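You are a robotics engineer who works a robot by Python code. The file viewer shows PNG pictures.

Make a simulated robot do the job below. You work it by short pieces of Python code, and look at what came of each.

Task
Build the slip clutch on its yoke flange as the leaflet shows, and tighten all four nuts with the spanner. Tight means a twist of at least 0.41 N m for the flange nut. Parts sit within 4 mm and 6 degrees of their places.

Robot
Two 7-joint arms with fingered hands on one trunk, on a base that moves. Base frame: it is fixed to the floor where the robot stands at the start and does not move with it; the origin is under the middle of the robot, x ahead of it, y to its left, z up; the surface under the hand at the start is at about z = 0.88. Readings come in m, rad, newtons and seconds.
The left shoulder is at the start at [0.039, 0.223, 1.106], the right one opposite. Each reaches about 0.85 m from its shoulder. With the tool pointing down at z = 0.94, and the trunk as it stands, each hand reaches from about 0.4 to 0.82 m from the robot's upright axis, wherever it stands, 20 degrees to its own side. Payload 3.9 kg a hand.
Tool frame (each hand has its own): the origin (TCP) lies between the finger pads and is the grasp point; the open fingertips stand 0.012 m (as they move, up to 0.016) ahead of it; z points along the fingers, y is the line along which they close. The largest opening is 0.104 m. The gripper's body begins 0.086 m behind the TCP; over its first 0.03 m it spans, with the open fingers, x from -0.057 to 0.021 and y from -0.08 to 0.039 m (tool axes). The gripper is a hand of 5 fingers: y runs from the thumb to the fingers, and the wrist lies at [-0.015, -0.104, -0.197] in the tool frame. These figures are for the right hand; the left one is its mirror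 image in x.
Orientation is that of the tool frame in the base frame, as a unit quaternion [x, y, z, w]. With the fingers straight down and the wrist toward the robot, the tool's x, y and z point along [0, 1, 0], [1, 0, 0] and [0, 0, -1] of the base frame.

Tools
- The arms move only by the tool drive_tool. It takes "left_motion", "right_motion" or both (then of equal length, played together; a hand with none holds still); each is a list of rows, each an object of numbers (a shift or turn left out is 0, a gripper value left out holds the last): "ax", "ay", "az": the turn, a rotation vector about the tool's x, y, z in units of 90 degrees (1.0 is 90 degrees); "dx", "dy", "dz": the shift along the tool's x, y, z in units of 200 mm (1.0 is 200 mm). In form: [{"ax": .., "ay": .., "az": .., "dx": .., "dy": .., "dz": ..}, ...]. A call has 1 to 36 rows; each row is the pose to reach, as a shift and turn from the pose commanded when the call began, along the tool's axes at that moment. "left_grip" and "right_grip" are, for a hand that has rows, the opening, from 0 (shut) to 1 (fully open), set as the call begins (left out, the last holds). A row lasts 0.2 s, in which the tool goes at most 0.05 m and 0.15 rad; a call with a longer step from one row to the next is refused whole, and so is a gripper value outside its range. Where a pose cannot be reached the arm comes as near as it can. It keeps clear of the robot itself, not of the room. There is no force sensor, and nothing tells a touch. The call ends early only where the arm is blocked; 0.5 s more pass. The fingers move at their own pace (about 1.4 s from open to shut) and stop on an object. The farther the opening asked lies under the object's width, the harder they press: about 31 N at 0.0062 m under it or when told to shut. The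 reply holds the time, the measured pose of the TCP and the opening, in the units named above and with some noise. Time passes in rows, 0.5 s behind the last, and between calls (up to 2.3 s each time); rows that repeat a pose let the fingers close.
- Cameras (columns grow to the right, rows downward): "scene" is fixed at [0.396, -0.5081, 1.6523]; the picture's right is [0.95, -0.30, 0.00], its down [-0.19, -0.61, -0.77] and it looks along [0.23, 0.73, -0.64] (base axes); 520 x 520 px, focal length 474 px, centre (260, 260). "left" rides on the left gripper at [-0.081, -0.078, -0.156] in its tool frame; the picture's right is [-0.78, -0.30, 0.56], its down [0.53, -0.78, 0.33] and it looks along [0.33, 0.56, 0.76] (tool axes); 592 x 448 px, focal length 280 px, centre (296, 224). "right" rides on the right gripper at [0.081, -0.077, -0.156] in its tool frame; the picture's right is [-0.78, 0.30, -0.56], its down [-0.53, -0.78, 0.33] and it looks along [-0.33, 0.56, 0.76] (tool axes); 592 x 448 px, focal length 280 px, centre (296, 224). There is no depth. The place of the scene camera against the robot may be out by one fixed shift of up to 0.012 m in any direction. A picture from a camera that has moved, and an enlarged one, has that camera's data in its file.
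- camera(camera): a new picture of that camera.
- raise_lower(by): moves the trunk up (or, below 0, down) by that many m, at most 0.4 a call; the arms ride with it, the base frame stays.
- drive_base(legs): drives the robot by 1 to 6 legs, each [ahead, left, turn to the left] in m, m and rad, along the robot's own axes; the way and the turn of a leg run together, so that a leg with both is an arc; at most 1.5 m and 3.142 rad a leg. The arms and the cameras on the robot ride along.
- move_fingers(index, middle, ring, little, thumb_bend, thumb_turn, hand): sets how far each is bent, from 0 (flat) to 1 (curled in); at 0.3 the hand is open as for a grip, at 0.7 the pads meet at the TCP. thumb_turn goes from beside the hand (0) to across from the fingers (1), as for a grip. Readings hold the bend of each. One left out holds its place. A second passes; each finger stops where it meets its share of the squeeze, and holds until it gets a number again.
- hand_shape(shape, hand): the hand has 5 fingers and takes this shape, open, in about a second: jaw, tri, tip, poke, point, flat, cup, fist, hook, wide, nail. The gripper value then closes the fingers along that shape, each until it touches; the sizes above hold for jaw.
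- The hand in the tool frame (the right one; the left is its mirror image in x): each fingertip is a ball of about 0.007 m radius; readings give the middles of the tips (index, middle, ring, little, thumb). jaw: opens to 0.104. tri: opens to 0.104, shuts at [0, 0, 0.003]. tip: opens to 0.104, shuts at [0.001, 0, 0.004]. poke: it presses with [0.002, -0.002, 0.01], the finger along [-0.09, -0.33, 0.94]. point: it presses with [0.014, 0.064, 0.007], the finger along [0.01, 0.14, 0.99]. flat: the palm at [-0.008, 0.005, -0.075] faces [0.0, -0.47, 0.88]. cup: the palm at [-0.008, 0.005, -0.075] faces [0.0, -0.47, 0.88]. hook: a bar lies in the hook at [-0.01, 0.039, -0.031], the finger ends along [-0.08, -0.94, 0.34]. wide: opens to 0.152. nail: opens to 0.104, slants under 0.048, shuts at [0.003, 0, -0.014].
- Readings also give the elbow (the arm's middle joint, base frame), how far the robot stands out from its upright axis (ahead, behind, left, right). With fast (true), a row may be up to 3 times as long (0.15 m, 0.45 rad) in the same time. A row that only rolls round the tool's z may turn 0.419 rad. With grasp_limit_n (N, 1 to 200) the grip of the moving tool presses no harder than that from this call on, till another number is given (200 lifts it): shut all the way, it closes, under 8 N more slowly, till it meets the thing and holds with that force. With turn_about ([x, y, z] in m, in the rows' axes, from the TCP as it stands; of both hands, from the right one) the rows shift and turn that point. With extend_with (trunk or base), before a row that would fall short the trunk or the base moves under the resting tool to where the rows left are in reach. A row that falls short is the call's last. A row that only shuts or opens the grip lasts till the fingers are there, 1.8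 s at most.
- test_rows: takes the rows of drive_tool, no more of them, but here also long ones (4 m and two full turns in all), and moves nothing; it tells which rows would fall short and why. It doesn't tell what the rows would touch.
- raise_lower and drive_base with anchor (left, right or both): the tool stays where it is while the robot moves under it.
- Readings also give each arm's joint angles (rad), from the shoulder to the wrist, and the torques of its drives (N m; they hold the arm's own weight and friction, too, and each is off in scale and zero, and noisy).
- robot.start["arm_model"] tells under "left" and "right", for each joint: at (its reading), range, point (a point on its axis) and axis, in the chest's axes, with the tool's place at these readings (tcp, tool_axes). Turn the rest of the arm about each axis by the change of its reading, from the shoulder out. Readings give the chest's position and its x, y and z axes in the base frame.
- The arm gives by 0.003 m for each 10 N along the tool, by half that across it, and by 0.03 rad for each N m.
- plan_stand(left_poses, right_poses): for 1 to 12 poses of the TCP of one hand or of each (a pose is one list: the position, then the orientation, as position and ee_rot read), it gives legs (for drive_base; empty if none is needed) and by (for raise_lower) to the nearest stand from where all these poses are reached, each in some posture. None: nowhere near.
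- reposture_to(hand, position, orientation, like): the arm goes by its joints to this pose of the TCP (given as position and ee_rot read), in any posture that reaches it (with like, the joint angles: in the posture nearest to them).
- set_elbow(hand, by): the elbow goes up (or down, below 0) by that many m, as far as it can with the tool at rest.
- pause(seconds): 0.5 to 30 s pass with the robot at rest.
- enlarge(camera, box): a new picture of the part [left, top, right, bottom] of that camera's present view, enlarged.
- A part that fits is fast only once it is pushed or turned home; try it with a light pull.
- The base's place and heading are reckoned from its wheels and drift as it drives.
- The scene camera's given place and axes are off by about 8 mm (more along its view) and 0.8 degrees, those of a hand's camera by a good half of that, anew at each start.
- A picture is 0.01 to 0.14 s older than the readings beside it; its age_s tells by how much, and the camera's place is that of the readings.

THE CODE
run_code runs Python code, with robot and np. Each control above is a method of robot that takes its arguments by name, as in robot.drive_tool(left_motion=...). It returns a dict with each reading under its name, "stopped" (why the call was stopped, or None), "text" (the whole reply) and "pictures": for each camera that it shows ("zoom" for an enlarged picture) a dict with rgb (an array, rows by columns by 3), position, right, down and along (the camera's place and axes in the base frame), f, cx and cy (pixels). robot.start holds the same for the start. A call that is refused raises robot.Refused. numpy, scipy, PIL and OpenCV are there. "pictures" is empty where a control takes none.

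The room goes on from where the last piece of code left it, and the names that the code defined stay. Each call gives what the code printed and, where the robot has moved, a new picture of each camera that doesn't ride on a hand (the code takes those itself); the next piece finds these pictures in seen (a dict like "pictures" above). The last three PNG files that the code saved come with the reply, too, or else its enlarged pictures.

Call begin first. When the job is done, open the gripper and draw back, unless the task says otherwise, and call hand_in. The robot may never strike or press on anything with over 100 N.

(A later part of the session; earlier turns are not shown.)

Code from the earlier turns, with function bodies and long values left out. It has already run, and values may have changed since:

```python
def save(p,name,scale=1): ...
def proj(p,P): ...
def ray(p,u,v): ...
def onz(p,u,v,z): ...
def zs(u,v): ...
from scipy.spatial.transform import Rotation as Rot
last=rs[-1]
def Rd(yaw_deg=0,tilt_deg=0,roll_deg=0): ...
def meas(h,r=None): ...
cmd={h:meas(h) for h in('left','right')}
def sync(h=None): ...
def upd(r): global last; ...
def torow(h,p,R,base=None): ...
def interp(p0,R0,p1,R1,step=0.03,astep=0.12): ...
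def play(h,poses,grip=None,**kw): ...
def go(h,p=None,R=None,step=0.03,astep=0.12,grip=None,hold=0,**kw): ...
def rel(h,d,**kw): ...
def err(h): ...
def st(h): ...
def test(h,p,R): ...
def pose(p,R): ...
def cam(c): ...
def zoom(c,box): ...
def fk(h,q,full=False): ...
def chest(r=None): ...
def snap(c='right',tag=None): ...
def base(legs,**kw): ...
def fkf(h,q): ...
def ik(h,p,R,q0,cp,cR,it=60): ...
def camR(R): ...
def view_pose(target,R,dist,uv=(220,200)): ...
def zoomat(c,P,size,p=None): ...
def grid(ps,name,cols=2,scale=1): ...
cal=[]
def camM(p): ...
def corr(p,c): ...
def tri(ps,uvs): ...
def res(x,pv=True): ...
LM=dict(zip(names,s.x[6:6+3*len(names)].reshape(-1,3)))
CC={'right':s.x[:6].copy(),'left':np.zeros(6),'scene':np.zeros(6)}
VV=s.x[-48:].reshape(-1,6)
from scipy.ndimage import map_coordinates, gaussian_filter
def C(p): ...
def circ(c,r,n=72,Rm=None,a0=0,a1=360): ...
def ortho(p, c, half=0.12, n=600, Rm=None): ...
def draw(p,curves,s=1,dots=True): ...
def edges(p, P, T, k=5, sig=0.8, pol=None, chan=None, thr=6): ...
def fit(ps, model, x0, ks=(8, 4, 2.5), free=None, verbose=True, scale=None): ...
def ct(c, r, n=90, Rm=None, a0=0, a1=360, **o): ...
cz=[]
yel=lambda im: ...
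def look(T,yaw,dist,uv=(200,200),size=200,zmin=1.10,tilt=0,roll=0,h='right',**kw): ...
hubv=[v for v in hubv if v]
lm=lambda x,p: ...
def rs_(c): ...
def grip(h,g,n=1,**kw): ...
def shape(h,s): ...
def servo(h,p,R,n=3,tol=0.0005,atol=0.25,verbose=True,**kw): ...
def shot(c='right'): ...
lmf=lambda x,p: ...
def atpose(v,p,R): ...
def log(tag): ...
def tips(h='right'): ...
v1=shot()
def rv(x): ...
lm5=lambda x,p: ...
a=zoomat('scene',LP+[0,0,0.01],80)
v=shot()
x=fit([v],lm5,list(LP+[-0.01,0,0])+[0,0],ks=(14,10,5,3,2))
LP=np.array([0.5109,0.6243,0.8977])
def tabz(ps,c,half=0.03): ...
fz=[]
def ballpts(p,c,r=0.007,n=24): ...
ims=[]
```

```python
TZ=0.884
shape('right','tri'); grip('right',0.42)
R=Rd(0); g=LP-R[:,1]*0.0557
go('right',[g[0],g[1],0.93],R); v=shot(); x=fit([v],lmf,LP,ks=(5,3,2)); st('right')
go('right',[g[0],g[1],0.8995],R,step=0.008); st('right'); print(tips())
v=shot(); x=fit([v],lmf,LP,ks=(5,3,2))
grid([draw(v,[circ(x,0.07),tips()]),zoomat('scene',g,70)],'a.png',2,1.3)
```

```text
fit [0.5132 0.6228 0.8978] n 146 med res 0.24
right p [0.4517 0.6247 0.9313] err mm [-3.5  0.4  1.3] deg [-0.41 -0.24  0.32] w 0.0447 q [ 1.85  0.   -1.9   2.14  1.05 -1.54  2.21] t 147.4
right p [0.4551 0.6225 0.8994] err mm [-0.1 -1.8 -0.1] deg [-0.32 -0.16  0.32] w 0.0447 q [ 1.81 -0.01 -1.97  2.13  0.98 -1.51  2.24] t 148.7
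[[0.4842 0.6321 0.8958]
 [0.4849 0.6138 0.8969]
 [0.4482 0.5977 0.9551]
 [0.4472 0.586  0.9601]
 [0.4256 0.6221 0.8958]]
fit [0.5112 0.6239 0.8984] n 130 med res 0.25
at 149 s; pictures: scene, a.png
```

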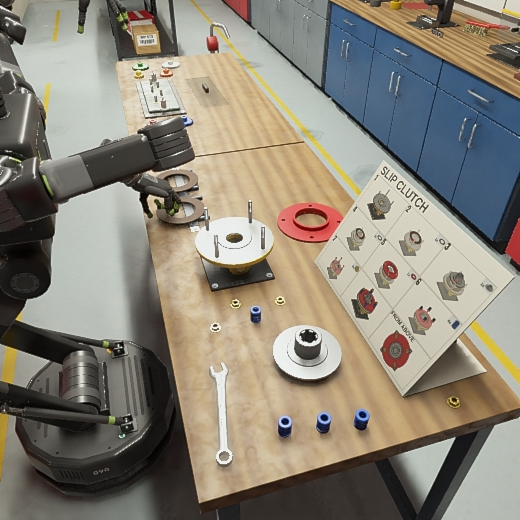

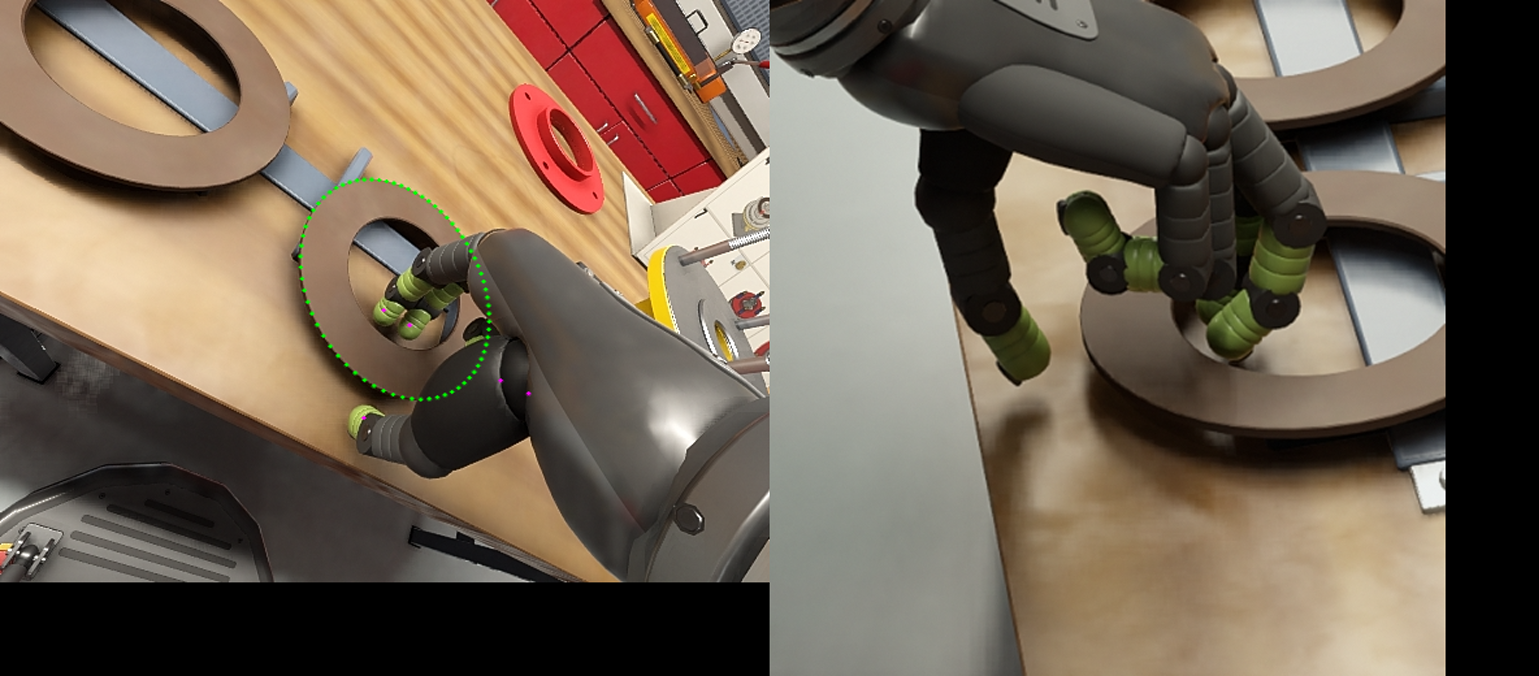

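```python
grip('right',0,grasp_limit_n=10); grip('right',0,n=3); st('right'); print(tips(), last['right_bend'])
a=zoomat('scene',g,70); v1=shot(); x=fit([v1],lm5,list(LP)+[0,0],ks=(10,5,3,2))
rel('right',[0,0,0.015],step=0.005); st('right'); print(tips())
v=shot(); x=fit([v],lm5,x+[0,0,0.015,0,0],ks=(14,10,5,3,2))
grid([v1,a,draw(v,[circ(x[:3],0.07,Rm=rv(x)),tips()]),zoomat('scene',g+[0.04,0,0.01],80)],'a.png',2,1.1)
```

```text
right p [0.4552 0.6223 0.8997] err mm [-0.  -2.   0.2] deg [-0.32 -0.16  0.32] w 0.0217 q [ 1.81 -0.01 -1.97  2.13  0.98 -1.51  2.24] t 151.2
[[0.472  0.6309 0.8954]
 [0.4735 0.6147 0.8955]
 [0.4481 0.5972 0.9638]
 [0.4484 0.5866 0.9702]
 [0.4343 0.6224 0.8967]] [0.62, 0.62, 1.0, 1.0, 0.6, 1.0]
fit [0.5081 0.6243 0.8984 0.0077 0.0003] n 124 med res 0.23
right p [0.4535 0.6229 0.9138] err mm [-1.7 -1.4 -0.7] deg [-0.41 -0.08  0.32] w 0.0212 q [ 1.83  0.   -1.93  2.14  1.02 -1.52  2.22] t 152.3
[[0.4707 0.6323 0.9087]
 [0.4715 0.614  0.9093]
 [0.4491 0.5984 0.98  ]
 [0.4491 0.5867 0.9862]
 [0.4326 0.623  0.9109]]
fit [ 0.5097  0.6233  0.9105 -0.0304  0.0523] n 129 med res 0.24
at 152 s; pictures: scene, a.png
```

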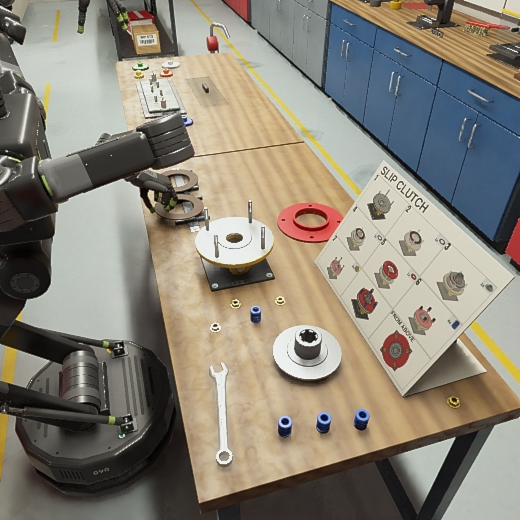

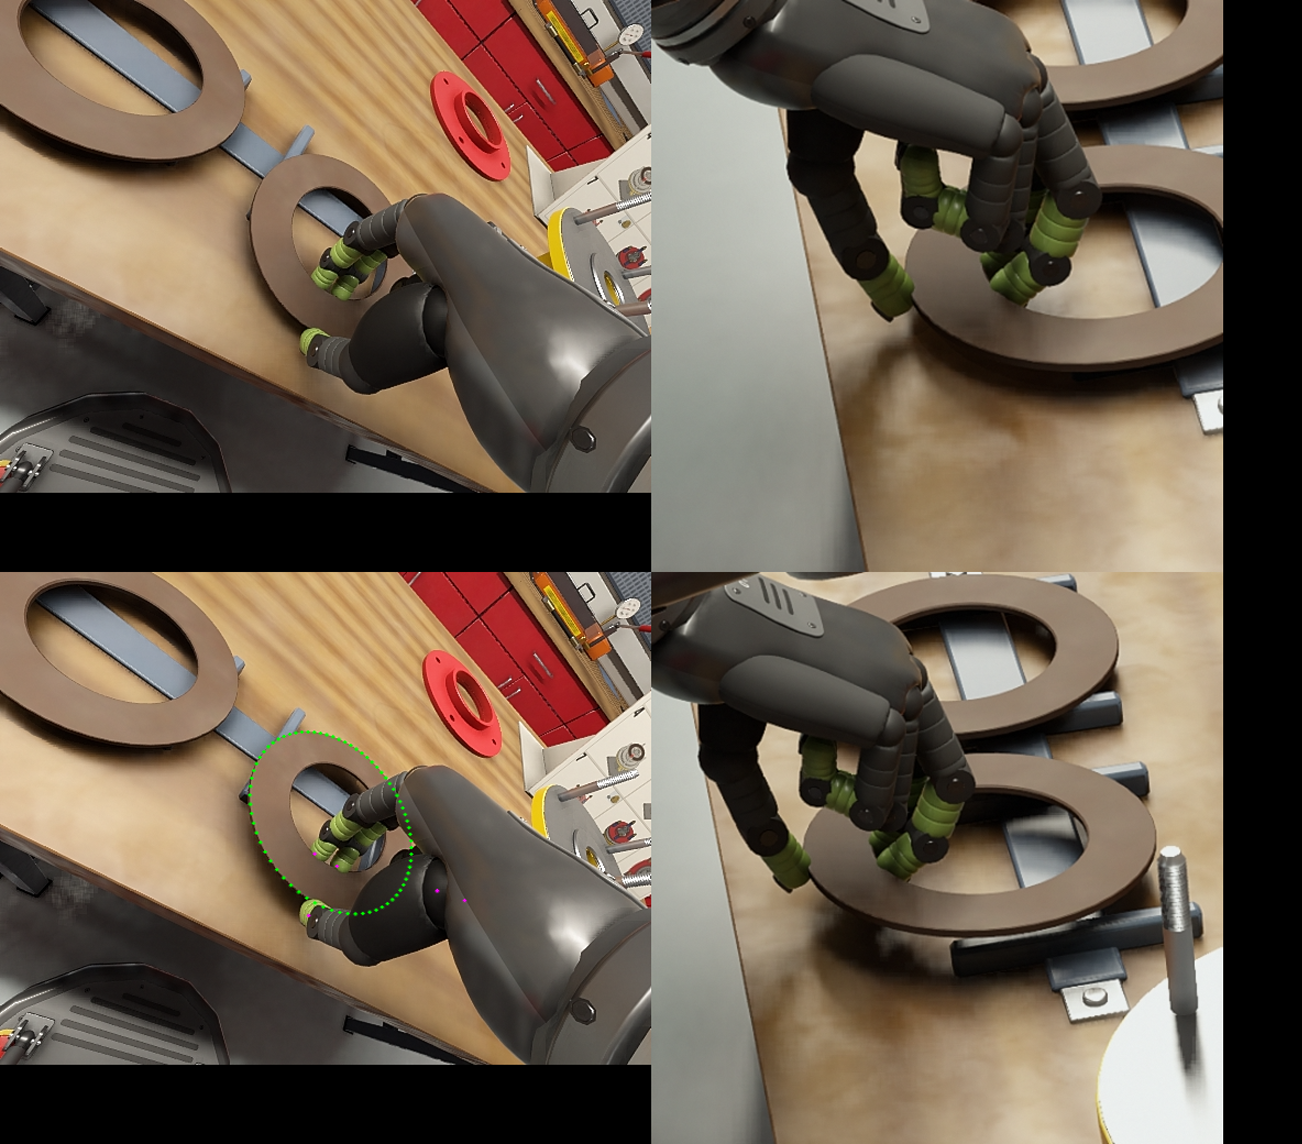

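```python
FC=np.array([0.6012,0.3537,0.9669]); STUD={k:LM[k].copy() for k in 'ABCD'}
def held(x,h='right'):   # pose in tool frame (by reading of camera)
    p,R=meas(h); return R.T@(np.array(x[:3])-p), R.T@rv(x)[:,2]
def expect(hp,h='right'):
    p,R=meas(h); n=R@hp[1]; return np.r_[p+R@hp[0],-n[1],n[0]]
def level(R,n_tool):
    n=R@n_tool; a=np.cross(n,[0,0,1.]); return Rot.from_rotvec(a/max(np.linalg.norm(a),1e-9)*np.arcsin(np.linalg.norm(a))).as_matrix()@R
hp=held(x); print(hp)
rel('right',[0,0,0.155],step=0.02)
v=shot(); x=fit([v],lm5,expect(hp),ks=(10,5,3,2)); hp=held(x); print(hp,last['right_width'])
R=level(Rd(-12),hp[1]); go('right',FC+[0,0,0.09]-R@hp[0],R,step=0.025,hold=2); st('right')
v=shot(); z=zoomat('right',FC+[0,0,0.04],280,v)
x=fit([z],lm5,expect(hp),ks=(10,5,3,2)); hp=held(x); print(hp,last['right_width'])
fm=lambda x,p:[ct(x[:3],0.0934,chan=yel,pol=1),ct(x[:3]+[0,0,0.0027],0.040,pol=-1),ct(x[:3]+[0,0,0.003],0.0212,pol=1)]
f=fit([z],fm,FC,ks=(8,4,2))
grid([draw(z,[circ(x[:3],0.07,Rm=rv(x)),circ(f,0.0934),circ(f+[0,0,.0027],0.04)]),zoomat('scene',FC+[0,0,0.05],110)],'a.png',2,1.3)
```

```text
(array([0.0001, 0.0562, 0.0034]), array([ 0.023 ,  0.0538, -0.9983]))
fit [ 0.5098  0.622   1.064  -0.0287  0.0319] n 93 med res 0.17
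(array([0.0018, 0.0548, 0.0063]), array([ 0.0214,  0.0335, -0.9992])) 0.0212
right p [0.5496 0.3619 1.064 ] err mm [ 2.6 -1.3  2.6] deg [-0.   -0.32  0.3 ] w 0.0214 q [ 2.06  0.97 -1.75  2.28  1.2  -1.49  1.53] t 157.6
fit [ 0.602   0.3504  1.0594  0.0246 -0.0407] n 87 med res 0.31
(array([-0.0008,  0.0534,  0.0066]), array([-0.0099,  0.0041, -0.9999])) 0.0214
fit [0.6002 0.3531 0.9665] n 99 med res 0.24
at 158 s; pictures: scene, a.png
```

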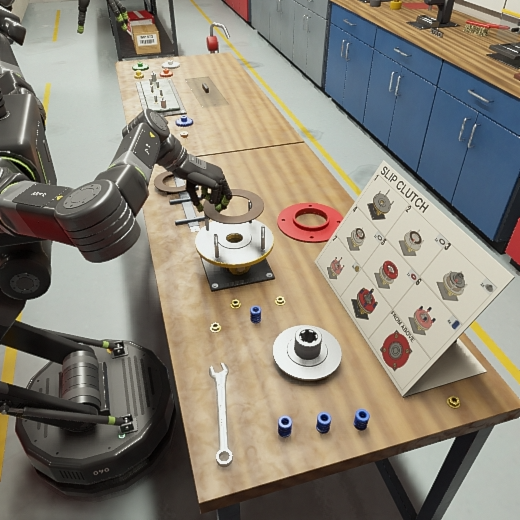

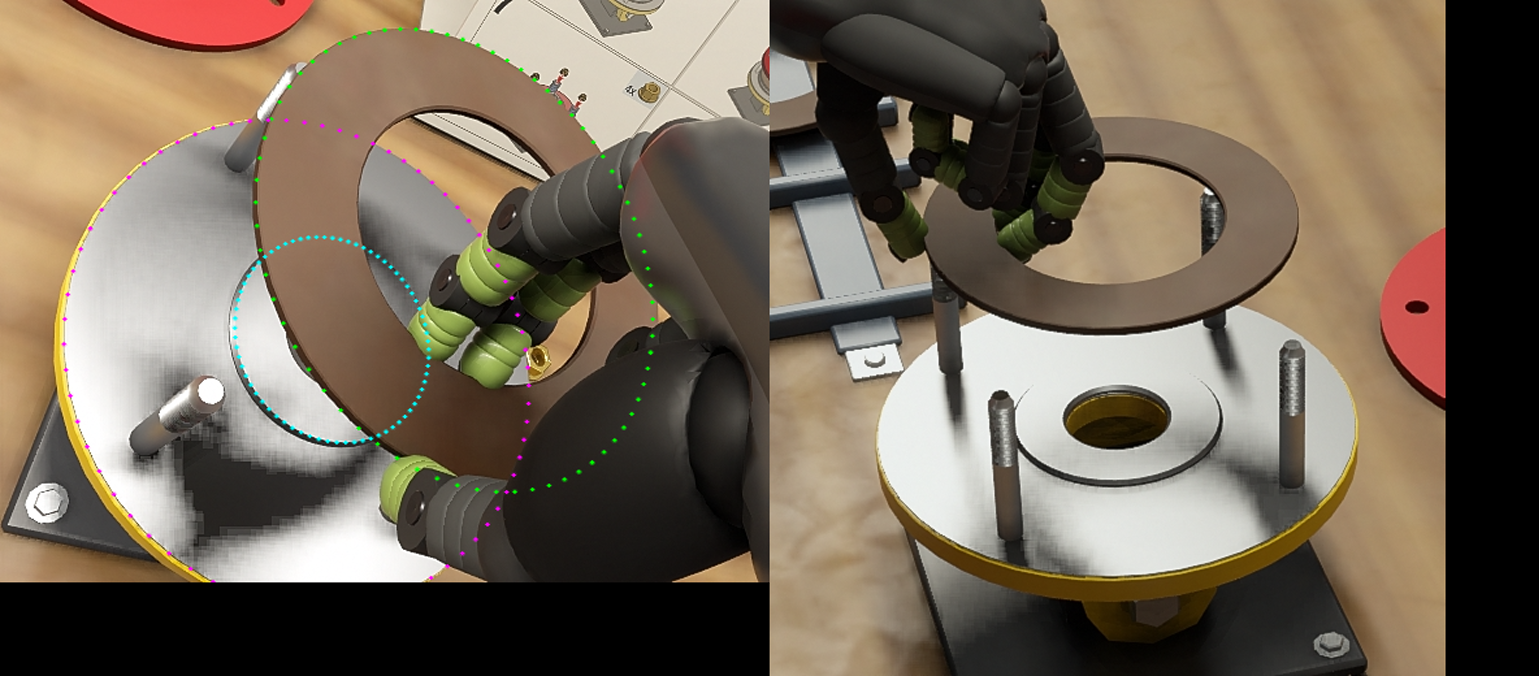

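```python
def cylm(p,c,r,Rm=None,inner=False,n=90,both=True,**o):
    P,T,_=ct(c,r,n,Rm); out=(P-np.array(c))/r; vis=((p['position']-P)*out).sum(1)*(-1 if inner else 1)>0
    return P,T,vis
def ringmodel(x0,rs):
    cache={}
    def m(x,p):
        out=[]
        for r,inner in rs:
            key=(id(p),r)
            if key not in cache: cache[key]=cylm(p,x0[:3],r,rv(x0),inner)[2]
            vis=cache[key]; P,T,_=ct(x[:3],r,90,rv(x))
            out.append((P[vis],T[vis],dict(pol=1 if inner else -1,thr=4))); out.append((P[~vis],T[~vis],{}))
        return [o for o in out if len(o[0])]
    return m
LR=[(0.070,False),(0.0425,True)]
def anchor(v,model=None,c=None,free=None,verbose=True,ks=(8,4,2)):
    c=FC if c is None else c
    v=C(v); f=fit([v],model or fm,c,ks=ks,free=free,verbose=False); q=dict(v); q['position']=v['position']-(f-c)
    if verbose: print('  anchor',v['cam'],((f-c)*1000).round(1))
    return q
def measure_ring(x0,rs=LR,model=None):
    v=anchor(shot(),model); s=anchor(zoomat('scene',FC+[0,0,0.04],100),model,free=[0,1])
    x=fit([v,s],ringmodel(x0,rs),x0,ks=(10,5,3,2)); return x,v,s
x,v,s=measure_ring(x); print((x[:3]-FC)*1000,np.degrees(x[3:]))
def adjust(x,target,h='right',lev=True,step=0.01,**kw):
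    # move so that the held point x[:3] goes to target, and level it
    p,R=cmd[h]; D=rv(x).T if lev else np.eye(3)
    return go(h,np.array(target)+D@(p-x[:3]),D@R,step=step,**kw)
adjust(x,FC+[0,0,0.075]); 
x,v,s=measure_ring(np.r_[FC+[0,0,0.075],0,0]); print((x[:3]-FC)*1000,np.degrees(x[3:]))
grid([draw(q,[circ(x[:3],0.07,Rm=rv(x)),circ(x[:3],0.0425,Rm=rv(x)),circ(FC,0.0934)]) for q in (v,s)],'a.png',2,1.3)
```

```text
anchor right [-0.7 -0.8 -1. ]
  anchor scene [ 0.1 -0.4  0. ]
fit [ 0.6018  0.3515  1.0631  0.0123 -0.004 ] n 226 med res 0.38
[ 0.6128 -2.151  96.1863] [ 0.7063 -0.2276]
  anchor right [-0.8 -1.5 -0.9]
  anchor scene [ 0.  -0.4  0. ]
fit [ 0.6007  0.3534  1.0434 -0.0009 -0.0095] n 188 med res 0.41
[-0.483  -0.2787 76.4624] [-0.049  -0.5432]
at 159 s; pictures: scene, a.png
```

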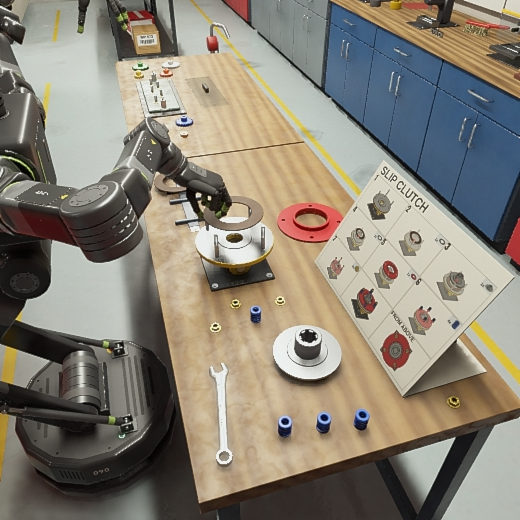

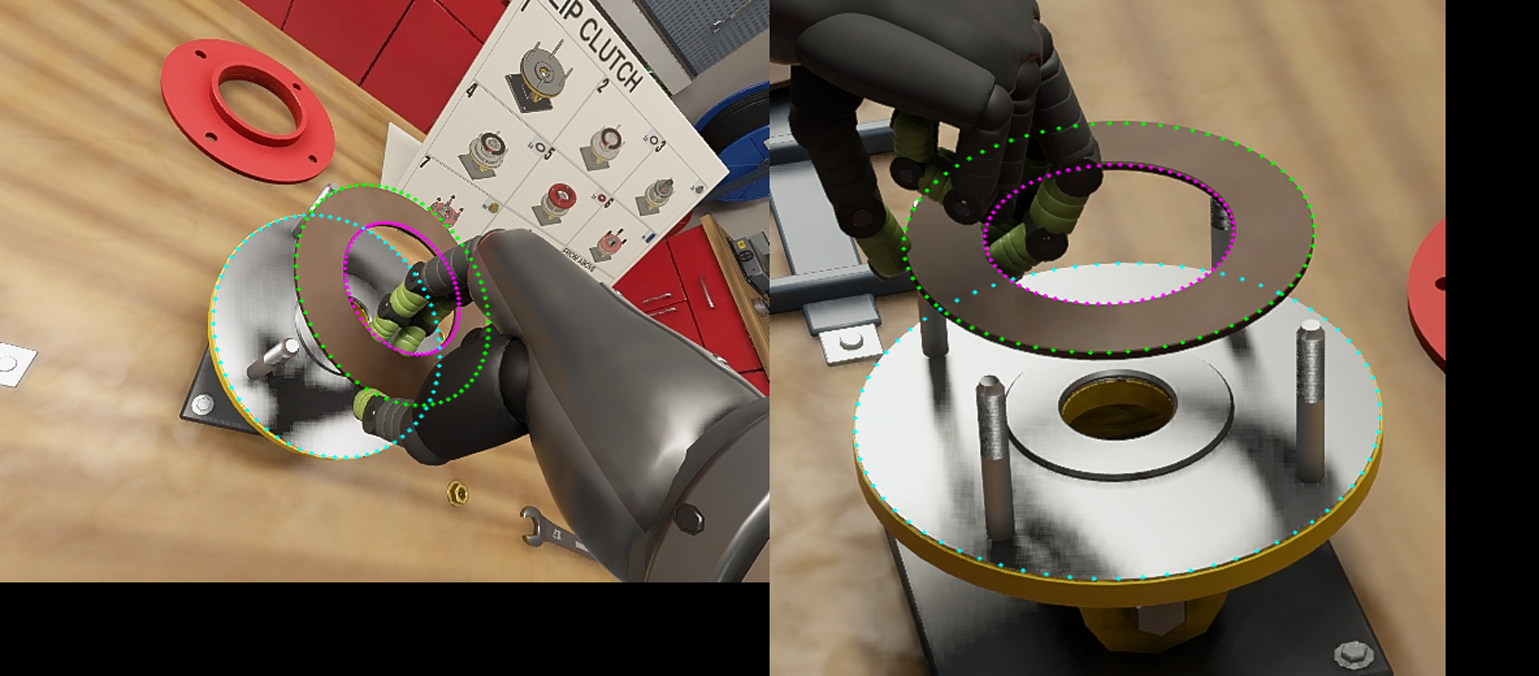

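```python
adjust(x,FC+[0,0,0.030],step=0.008); st('right')
x,v,s=measure_ring(np.r_[FC+[0,0,0.030],0,0]); print((x[:3]-FC)*1000,np.degrees(x[3:])); print(tips())
adjust(x,FC+[0,0,0.0125],step=0.005); st('right')
x,v,s=measure_ring(np.r_[FC+[0,0,0.0125],0,0]); print((x[:3]-FC)*1000,np.degrees(x[3:])); print(tips())
grid([draw(q,[circ(x[:3],0.07,Rm=rv(x)),circ(x[:3],0.0425,Rm=rv(x)),circ(FC,0.0934)]) for q in (v,s)],'a.png',2,1.3)
```

```text
right p [0.5471 0.3646 0.9954] err mm [ 0.2 -1.1  1.1] deg [-0.32 -0.25  0.38] w 0.0214 q [ 1.92  0.95 -1.85  2.32  1.   -1.44  1.63] t 160.1
  anchor right [-1.  -1.1  1.6]
  anchor scene [ 0.  -0.6  0. ]
fit [0.6002 0.3546 0.9947 0.0035 0.0133] n 232 med res 0.27
[-0.9587  0.8956 27.8396] [0.1979 0.7606]
[[0.5647 0.3689 0.9924]
 [0.5629 0.3522 0.9913]
 [0.5359 0.3413 1.0612]
 [0.5333 0.3298 1.0672]
 [0.5268 0.369  0.9919]]
right p [0.5475 0.3642 0.9786] err mm [-0.3 -0.6  0.4] deg [-0.28 -0.21  0.21] w 0.021 q [ 1.88  0.95 -1.87  2.33  0.94 -1.43  1.66] t 161.9
  anchor right [0.5 0.7 0.1]
  anchor scene [ 0.1 -0.3  0. ]
fit [0.6008 0.3549 0.9789 0.0181 0.0149] n 216 med res 0.36
[-0.4442  1.2    11.9654] [1.0396 0.8546]
[[0.5646 0.3703 0.9743]
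 [0.5634 0.3517 0.9747]
 [0.5354 0.3411 1.0443]
 [0.5327 0.3296 1.0504]
 [0.5267 0.3672 0.9742]]
at 162 s; pictures: scene, a.png
```

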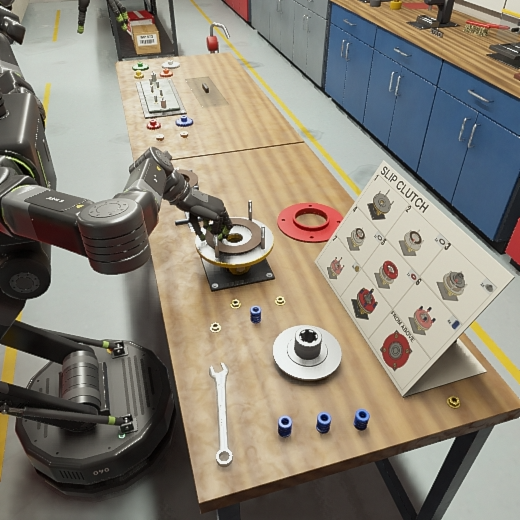

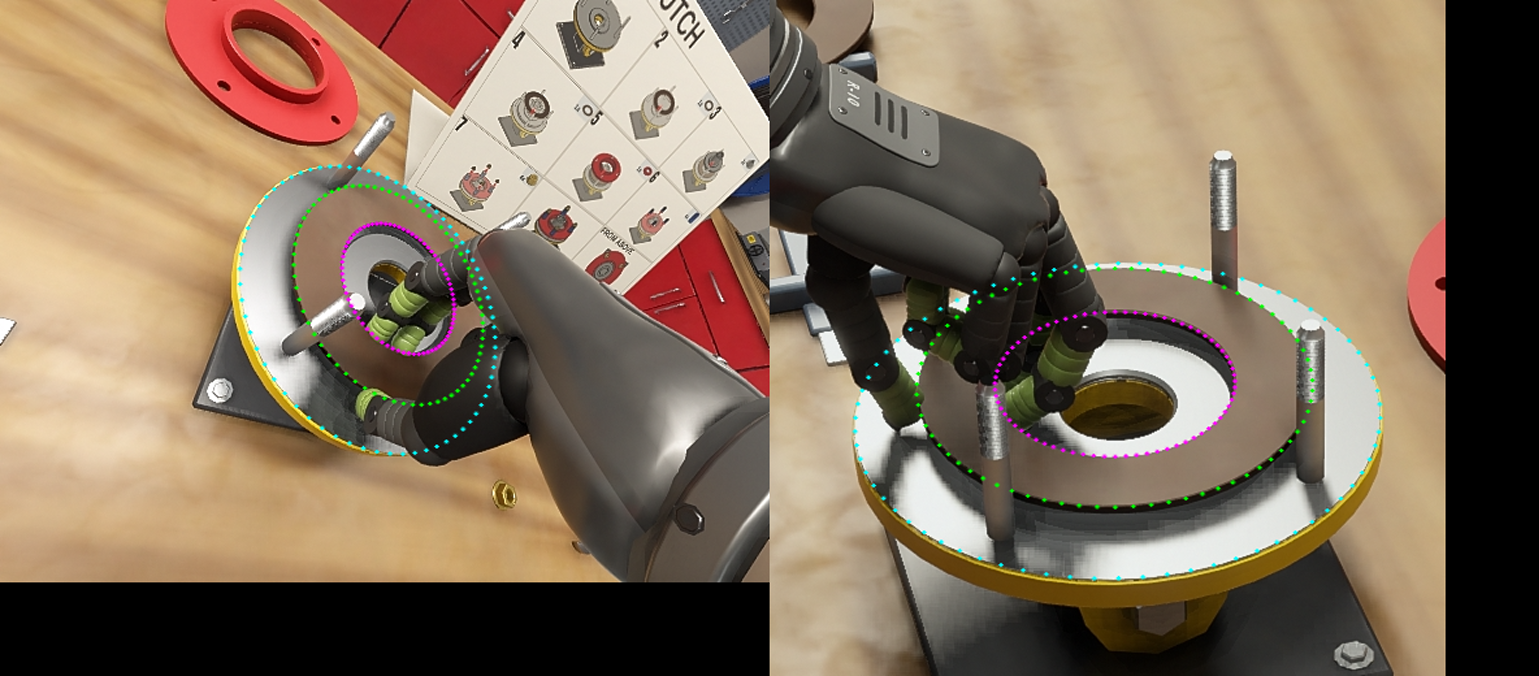

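```python
rel('right',[0.0003,-0.0008,0.001]); grip('right',0.34,n=2)
rel('right',[0,0,0.09],step=0.015); st('right')
x,v,s=measure_ring(np.r_[FC+[0,0,0.0035],0,0]); print((x[:3]-FC)*1000,np.degrees(x[3:]))
grid([zoomat('right',FC,220),zoomat('scene',FC,80)],'a.png',2,1.3)
```

```text
right p [0.5496 0.3625 1.0715] err mm [ 1.5 -1.5  2.3] deg [-0.36 -0.28  0.12] w 0.0333 q [ 2.1   0.95 -1.76  2.27  1.24 -1.51  1.52] t 165.8
  anchor right [-0.6 -0.1 -0.6]
  anchor scene [ 0.1 -0.3  0. ]
fit [ 0.6012  0.3539  0.9708 -0.0121  0.0074] n 215 med res 0.41
[-0.0445  0.1604  3.9064] [-0.6955  0.4252]
at 166 s; pictures: scene, a.png
```

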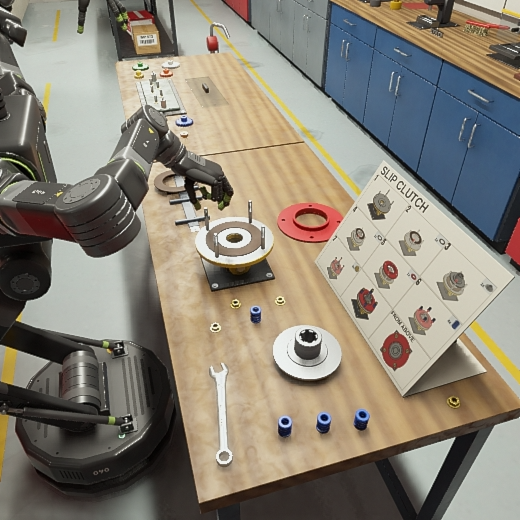

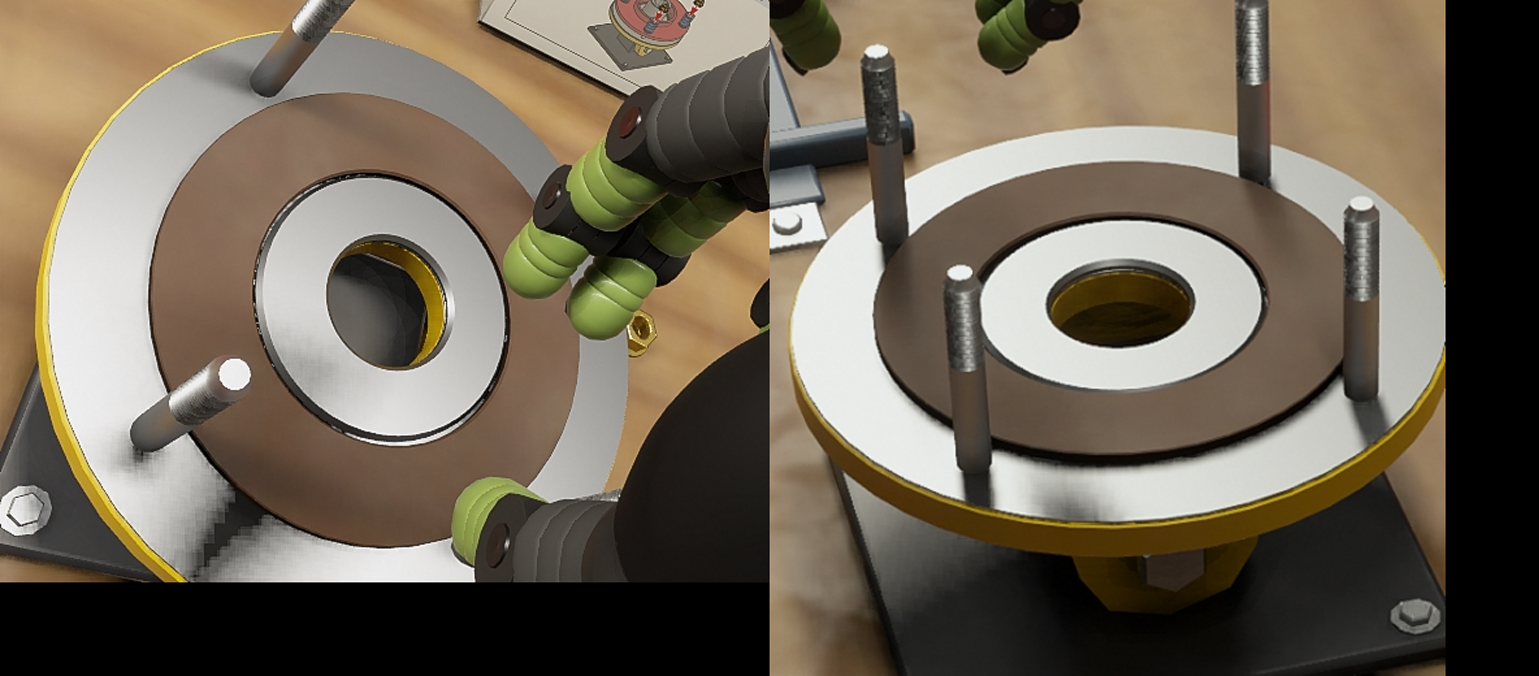

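```python
go('right',[0.58,0.25,1.12],Rd(0),grip=0.8)
HP=np.array([0.6645,0.0295,0.901])
print(test('right',HP+[0,0,0.03],Rd(0))[:100])
go('right',HP+[0,0,0.10],Rd(0),hold=2); st('right')
v=shot(); z=zoomat('right',HP+[0,0,0.02],240,v)
hm=lambda x,p:[ct(x[:3],x[3])]
x1=fit([z,hubv[0],hubv[1]],hm,list(HP)+[0.07],ks=(12,6,3,2))
x2=fit([z,hubv[0],hubv[1]],lambda x,p:[ct(x[:3],x[3],pol=1)],list(x1[:3]+[0,0,0.043])+[0.0185],ks=(12,6,3,2))
grid([draw(q,[circ(x1[:3],x1[3]),circ(x2[:3],x2[3]),circ(x2[:3],0.027),circ(x1[:3]+[0,0,0.003],0.04)]) for q in (z,hubv[0],hubv[1])]+[ortho(z,x2[:3],0.04,448)],'a.png',2,1.1)
```

```text
every row is in reach
right fingertips at the last pose, as now bent (base frame): [[0.713, 0.038, 0
right p [0.6661 0.0296 1.002 ] err mm [1.6 0.1 1. ] deg [-0.    0.   -0.16] w 0.0816 q [ 1.78  1.28 -1.72  1.3   1.6  -0.95  0.02] t 170.0
fit [0.6634 0.0283 0.9043 0.0689] n 141 med res 0.21
fit [0.6638 0.0286 0.9446 0.0178] n 159 med res 0.29
at 170 s; pictures: scene, a.png
```

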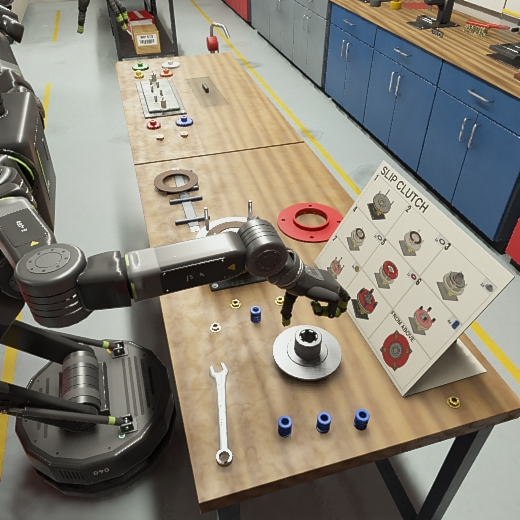

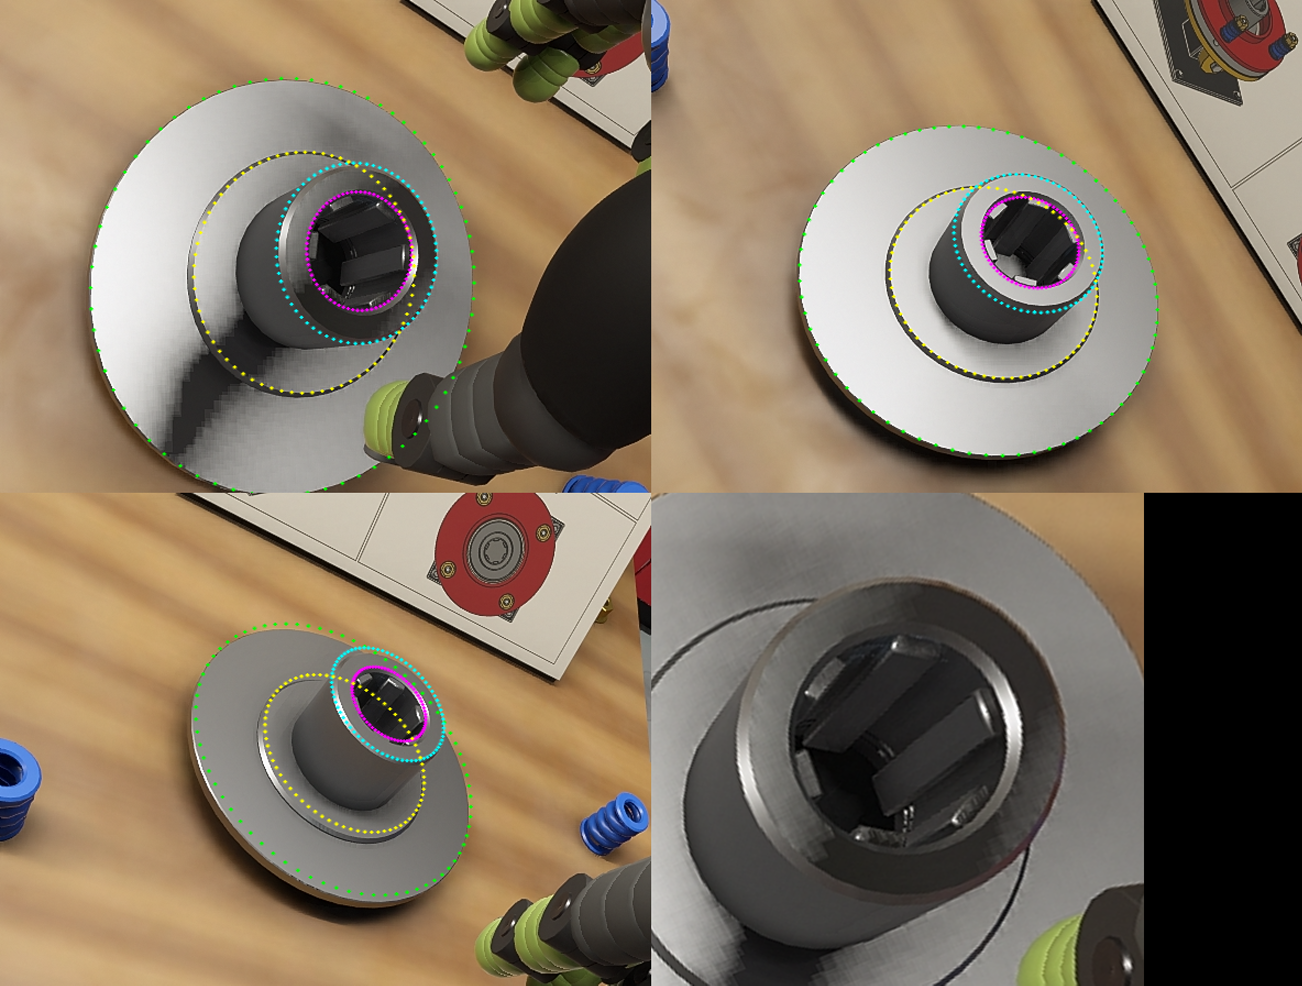

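```python
HP=np.array([0.6638,0.0286,0.902])
go('right',[HP[0]-0.0005,HP[1],0.927],Rd(0),step=0.012); st('right'); print(tips())
grip('right',0,grasp_limit_n=200); grip('right',0,n=3); st('right'); print(tips()); tq0=np.array(last['right_joint torques'])
a=zoomat('scene',HP+[0,0,0.03],100)
rel('right',[0,0,0.02],step=0.005,hold=2); st('right'); print(tips()); print(np.array(last['right_joint torques'])-tq0)
grid([a,zoomat('scene',HP+[0,0,0.03],100),shot()],'a.png',3,1)
```

```text
right p [0.6645 0.0265 0.9295] err mm [ 1.2 -2.1  2.5] deg [-0.    0.   -0.16] w 0.0816 q [ 1.62  1.28 -1.74  1.29  1.61 -0.77  0.01] t 172.5
[[ 0.7129  0.0356  0.9248]
 [ 0.7123  0.0169  0.925 ]
 [ 0.6575  0.0013  0.9859]
 [ 0.6558 -0.0096  0.9913]
 [ 0.6146  0.0251  0.9257]]
right p [0.6646 0.0263 0.9295] err mm [ 1.3 -2.3  2.5] deg [-0.08  0.08 -0.16] w 0.0395 q [ 1.62  1.28 -1.74  1.29  1.61 -0.77  0.01] t 175.6
[[ 0.6937  0.0364  0.9254]
 [ 0.6923  0.0173  0.9254]
 [ 0.6593  0.0015  0.9959]
 [ 0.6588 -0.0108  1.    ]
 [ 0.6338  0.0266  0.9261]]
right p [0.6628 0.0295 0.95  ] err mm [-0.5  0.9  3. ] deg [-0.08  0.08 -0.16] w 0.0373 q [ 1.66  1.29 -1.72  1.32  1.59 -0.83  0.03] t 177.7
[[ 0.6918  0.0383  0.946 ]
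 [ 0.6896  0.0197  0.9458]
 [ 0.6575  0.0047  1.0164]
 [ 0.658  -0.0077  1.0203]
 [ 0.632   0.0298  0.9466]]
[ 6.94 -0.24  5.74 -0.13  0.02  1.14  0.11]
at 178 s; pictures: scene, a.png
```

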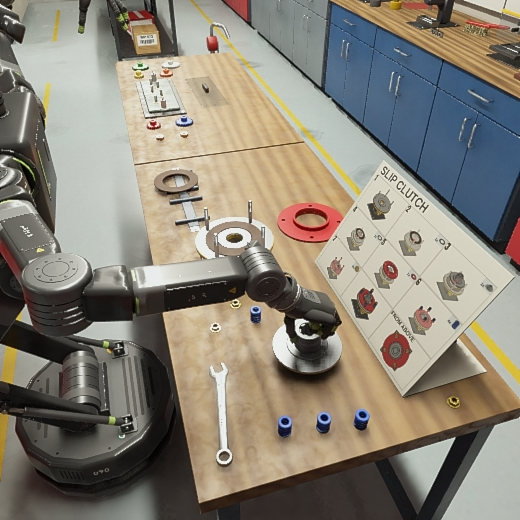

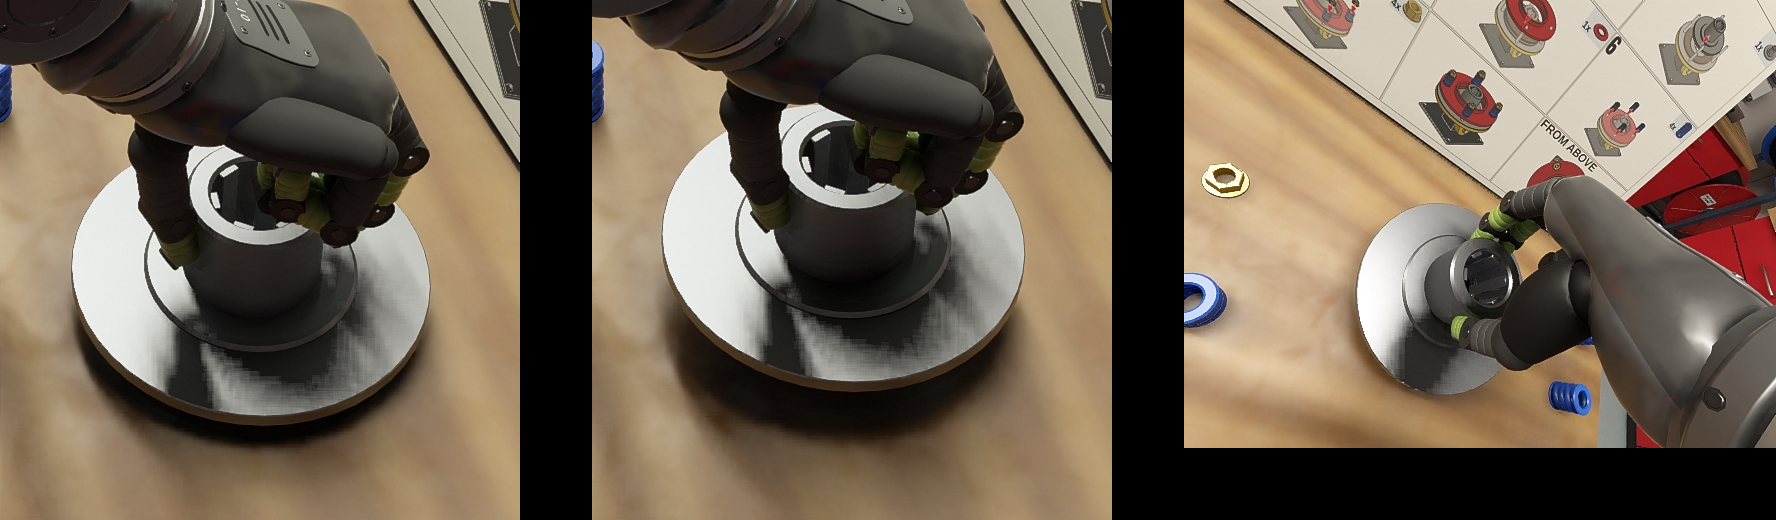

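```python
HR=[(0.0692,False)]
def hubfit(ps,x0,ks=(10,5,3,2)):
    return fit(ps,lambda x,p:[ct(x[:3],0.0695,Rm=rv(x)),ct(x[:3]+rv(x)[:,2]*0.0028,0.0402,Rm=rv(x)),ct(x[:3]+rv(x)[:,2]*0.0425,0.0178,Rm=rv(x),pol=1)],x0,ks=ks)
upd(robot.pause(seconds=2)); st('right')
v=shot(); x=hubfit([v],np.r_[HP+[0,0,0.02],0,0]); hp=held(x); print(hp)
rel('right',[0,0,0.155],step=0.02); st('right')
v=shot(); x=hubfit([v],expect(hp)); hp=held(x); print(hp)
R=level(Rd(0),hp[1]); go('right',FC+[0,0,0.105]-R@hp[0],R,step=0.02,hold=2); st('right')
fm2=lambda x,p:[ct(x[:3],0.0934,chan=yel,pol=1),ct(x[:3]+[0,0,0.0035],0.070,pol=1)]
def measure_hub(x0):
    v=anchor(shot(),fm2); s=anchor(zoomat('scene',FC+[0,0,0.05],105),fm2,free=[0,1])
    x=hubfit([v,s],x0); print((x[:3]-FC)*1000,np.degrees(x[3:])); 
    grid([draw(q,[circ(x[:3],0.0695,Rm=rv(x)),circ(x[:3]+rv(x)[:,2]*0.0028,0.0402,Rm=rv(x)),circ(x[:3]+rv(x)[:,2]*0.0425,0.0178,Rm=rv(x)),circ(FC,0.0934)]) for q in (v,s)],'a.png',2,1.3)
    return x
x=measure_hub(expect(hp))
```

```text
right p [0.6627 0.0295 0.9499] err mm [-0.6  0.9  2.9] deg [-0.08  0.08 -0.16] w 0.0371 q [ 1.66  1.29 -1.72  1.32  1.59 -0.83  0.03] t 179.7
fit [ 0.6632  0.0293  0.9197 -0.0126 -0.0011] n 161 med res 0.22
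(array([-0.0002,  0.0005,  0.0302]), array([ 0.0112, -0.0025, -0.9999]))
right p [0.6651 0.0278 1.1059] err mm [ 1.8 -0.8  3.9] deg [ 0.16 -0.32  0.32] w 0.0371 q [ 1.88  1.23 -1.56  1.23  1.57 -1.21 -0.01] t 181.9
fit [ 0.6635  0.0278  1.0741 -0.0423 -0.0018] n 158 med res 0.23
(array([-0.0001, -0.0018,  0.0318]), array([ 0.0451,  0.0041, -0.999 ]))
right p [0.6022 0.3515 1.1074] err mm [-0.6 -0.8  3.7] deg [-0.32 -0.1   0.16] w 0.0364 q [ 1.95  0.98 -1.57  2.02  1.32 -1.39  1.08] t 186.7
  anchor right [ 1.2 -0.7 -0.4]
  anchor scene [-0.3 -1.2  0. ]
fit [ 0.5996  0.3537  1.0768 -0.0161  0.0006] n 291 med res 0.41
[ -1.5848   0.0499 109.9164] [-0.9225  0.0362]
at 187 s; pictures: scene, a.png
```

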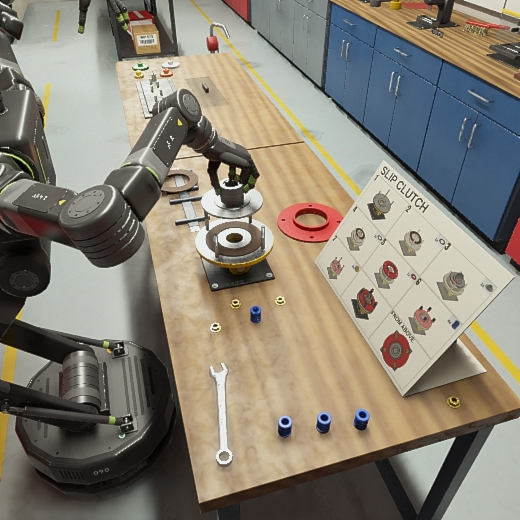

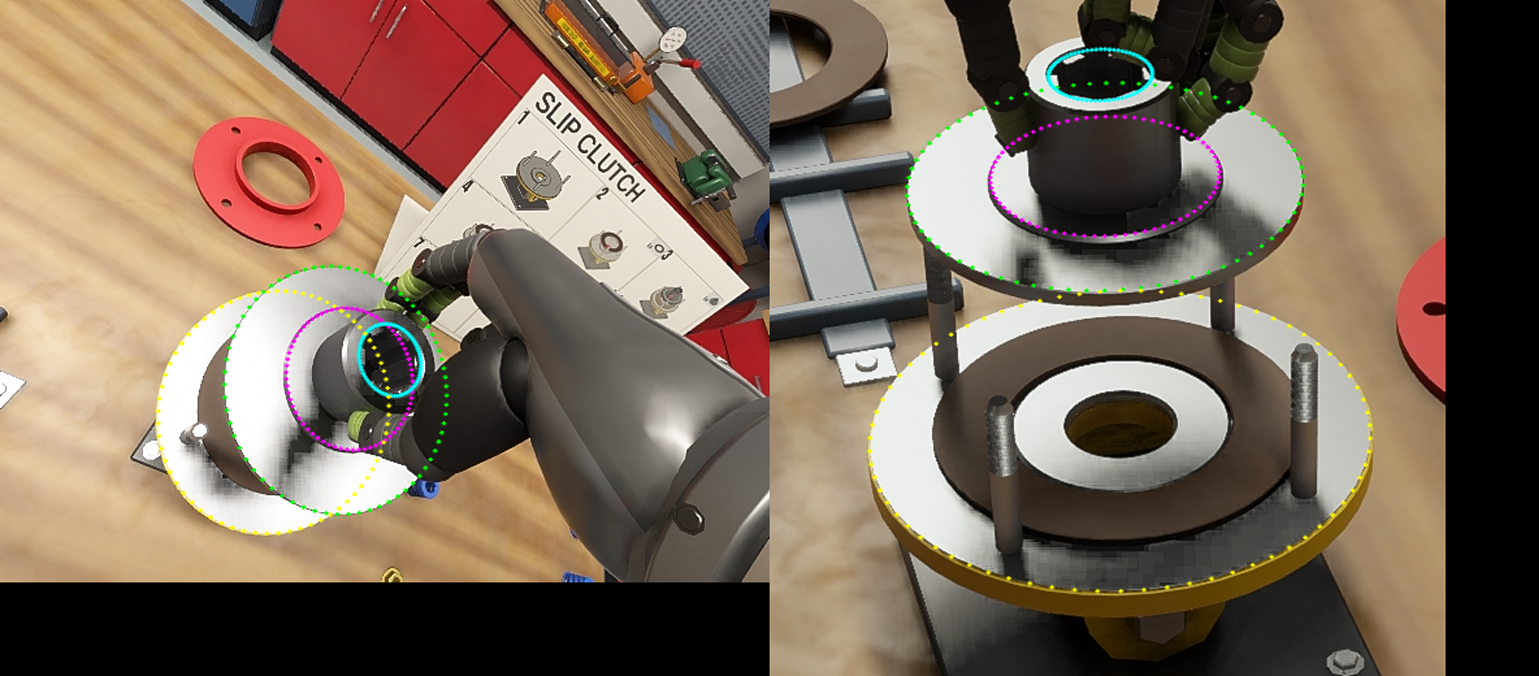

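```python
for zt in (0.080,0.045,0.027):
    adjust(x,FC+[0,0,zt],step=0.008); st('right'); x=measure_hub(np.r_[FC+[0,0,zt],0,0])
    if np.abs(x[:2]-FC[:2]).max()>0.002 or abs(x[2]-FC[2]-zt)>0.004: break
```

```text
right p [0.6039 0.35   1.0741] err mm [-0.5 -1.9  0.4] deg [-0.19  0.02  0.16] w 0.0364 q [ 1.87  1.01 -1.59  2.05  1.25 -1.32  1.11] t 187.9
  anchor right [-0.6 -0.3 -0.1]
  anchor scene [-0.3 -1.4  0. ]
fit [ 0.6022  0.3522  1.0443 -0.0047  0.0001] n 302 med res 0.38
[ 0.9563 -1.4562 77.3579] [-0.2712  0.0074]
right p [0.6031 0.3525 1.0426] err mm [-0.4 -0.7  1.2] deg [-0.13  0.03  0.08] w 0.0364 q [ 1.81  1.02 -1.62  2.08  1.17 -1.27  1.15] t 189.5
  anchor right [ 0.1  0.5 -0.1]
  anchor scene [-0.3 -1.4  0. ]
fit [ 0.6025  0.3544  1.0137 -0.0031  0.0039] n 275 med res 0.34
[ 1.277   0.6621 46.849 ] [-0.1758  0.2258]
right p [0.6011 0.3515 1.023 ] err mm [-1.  -0.9  1.5] deg [-0.15  0.26  0.08] w 0.0367 q [ 1.77  1.03 -1.64  2.09  1.12 -1.24  1.18] t 190.5
  anchor right [-0.5  0.2 -0.8]
  anchor scene [-0.3 -1.4  0. ]
fit [ 0.6001  0.3541  0.9937 -0.0113  0.0012] n 259 med res 0.35
[-1.1274  0.4165 26.8188] [-0.6492  0.0664]
at 191 s; pictures: scene, a.png
```

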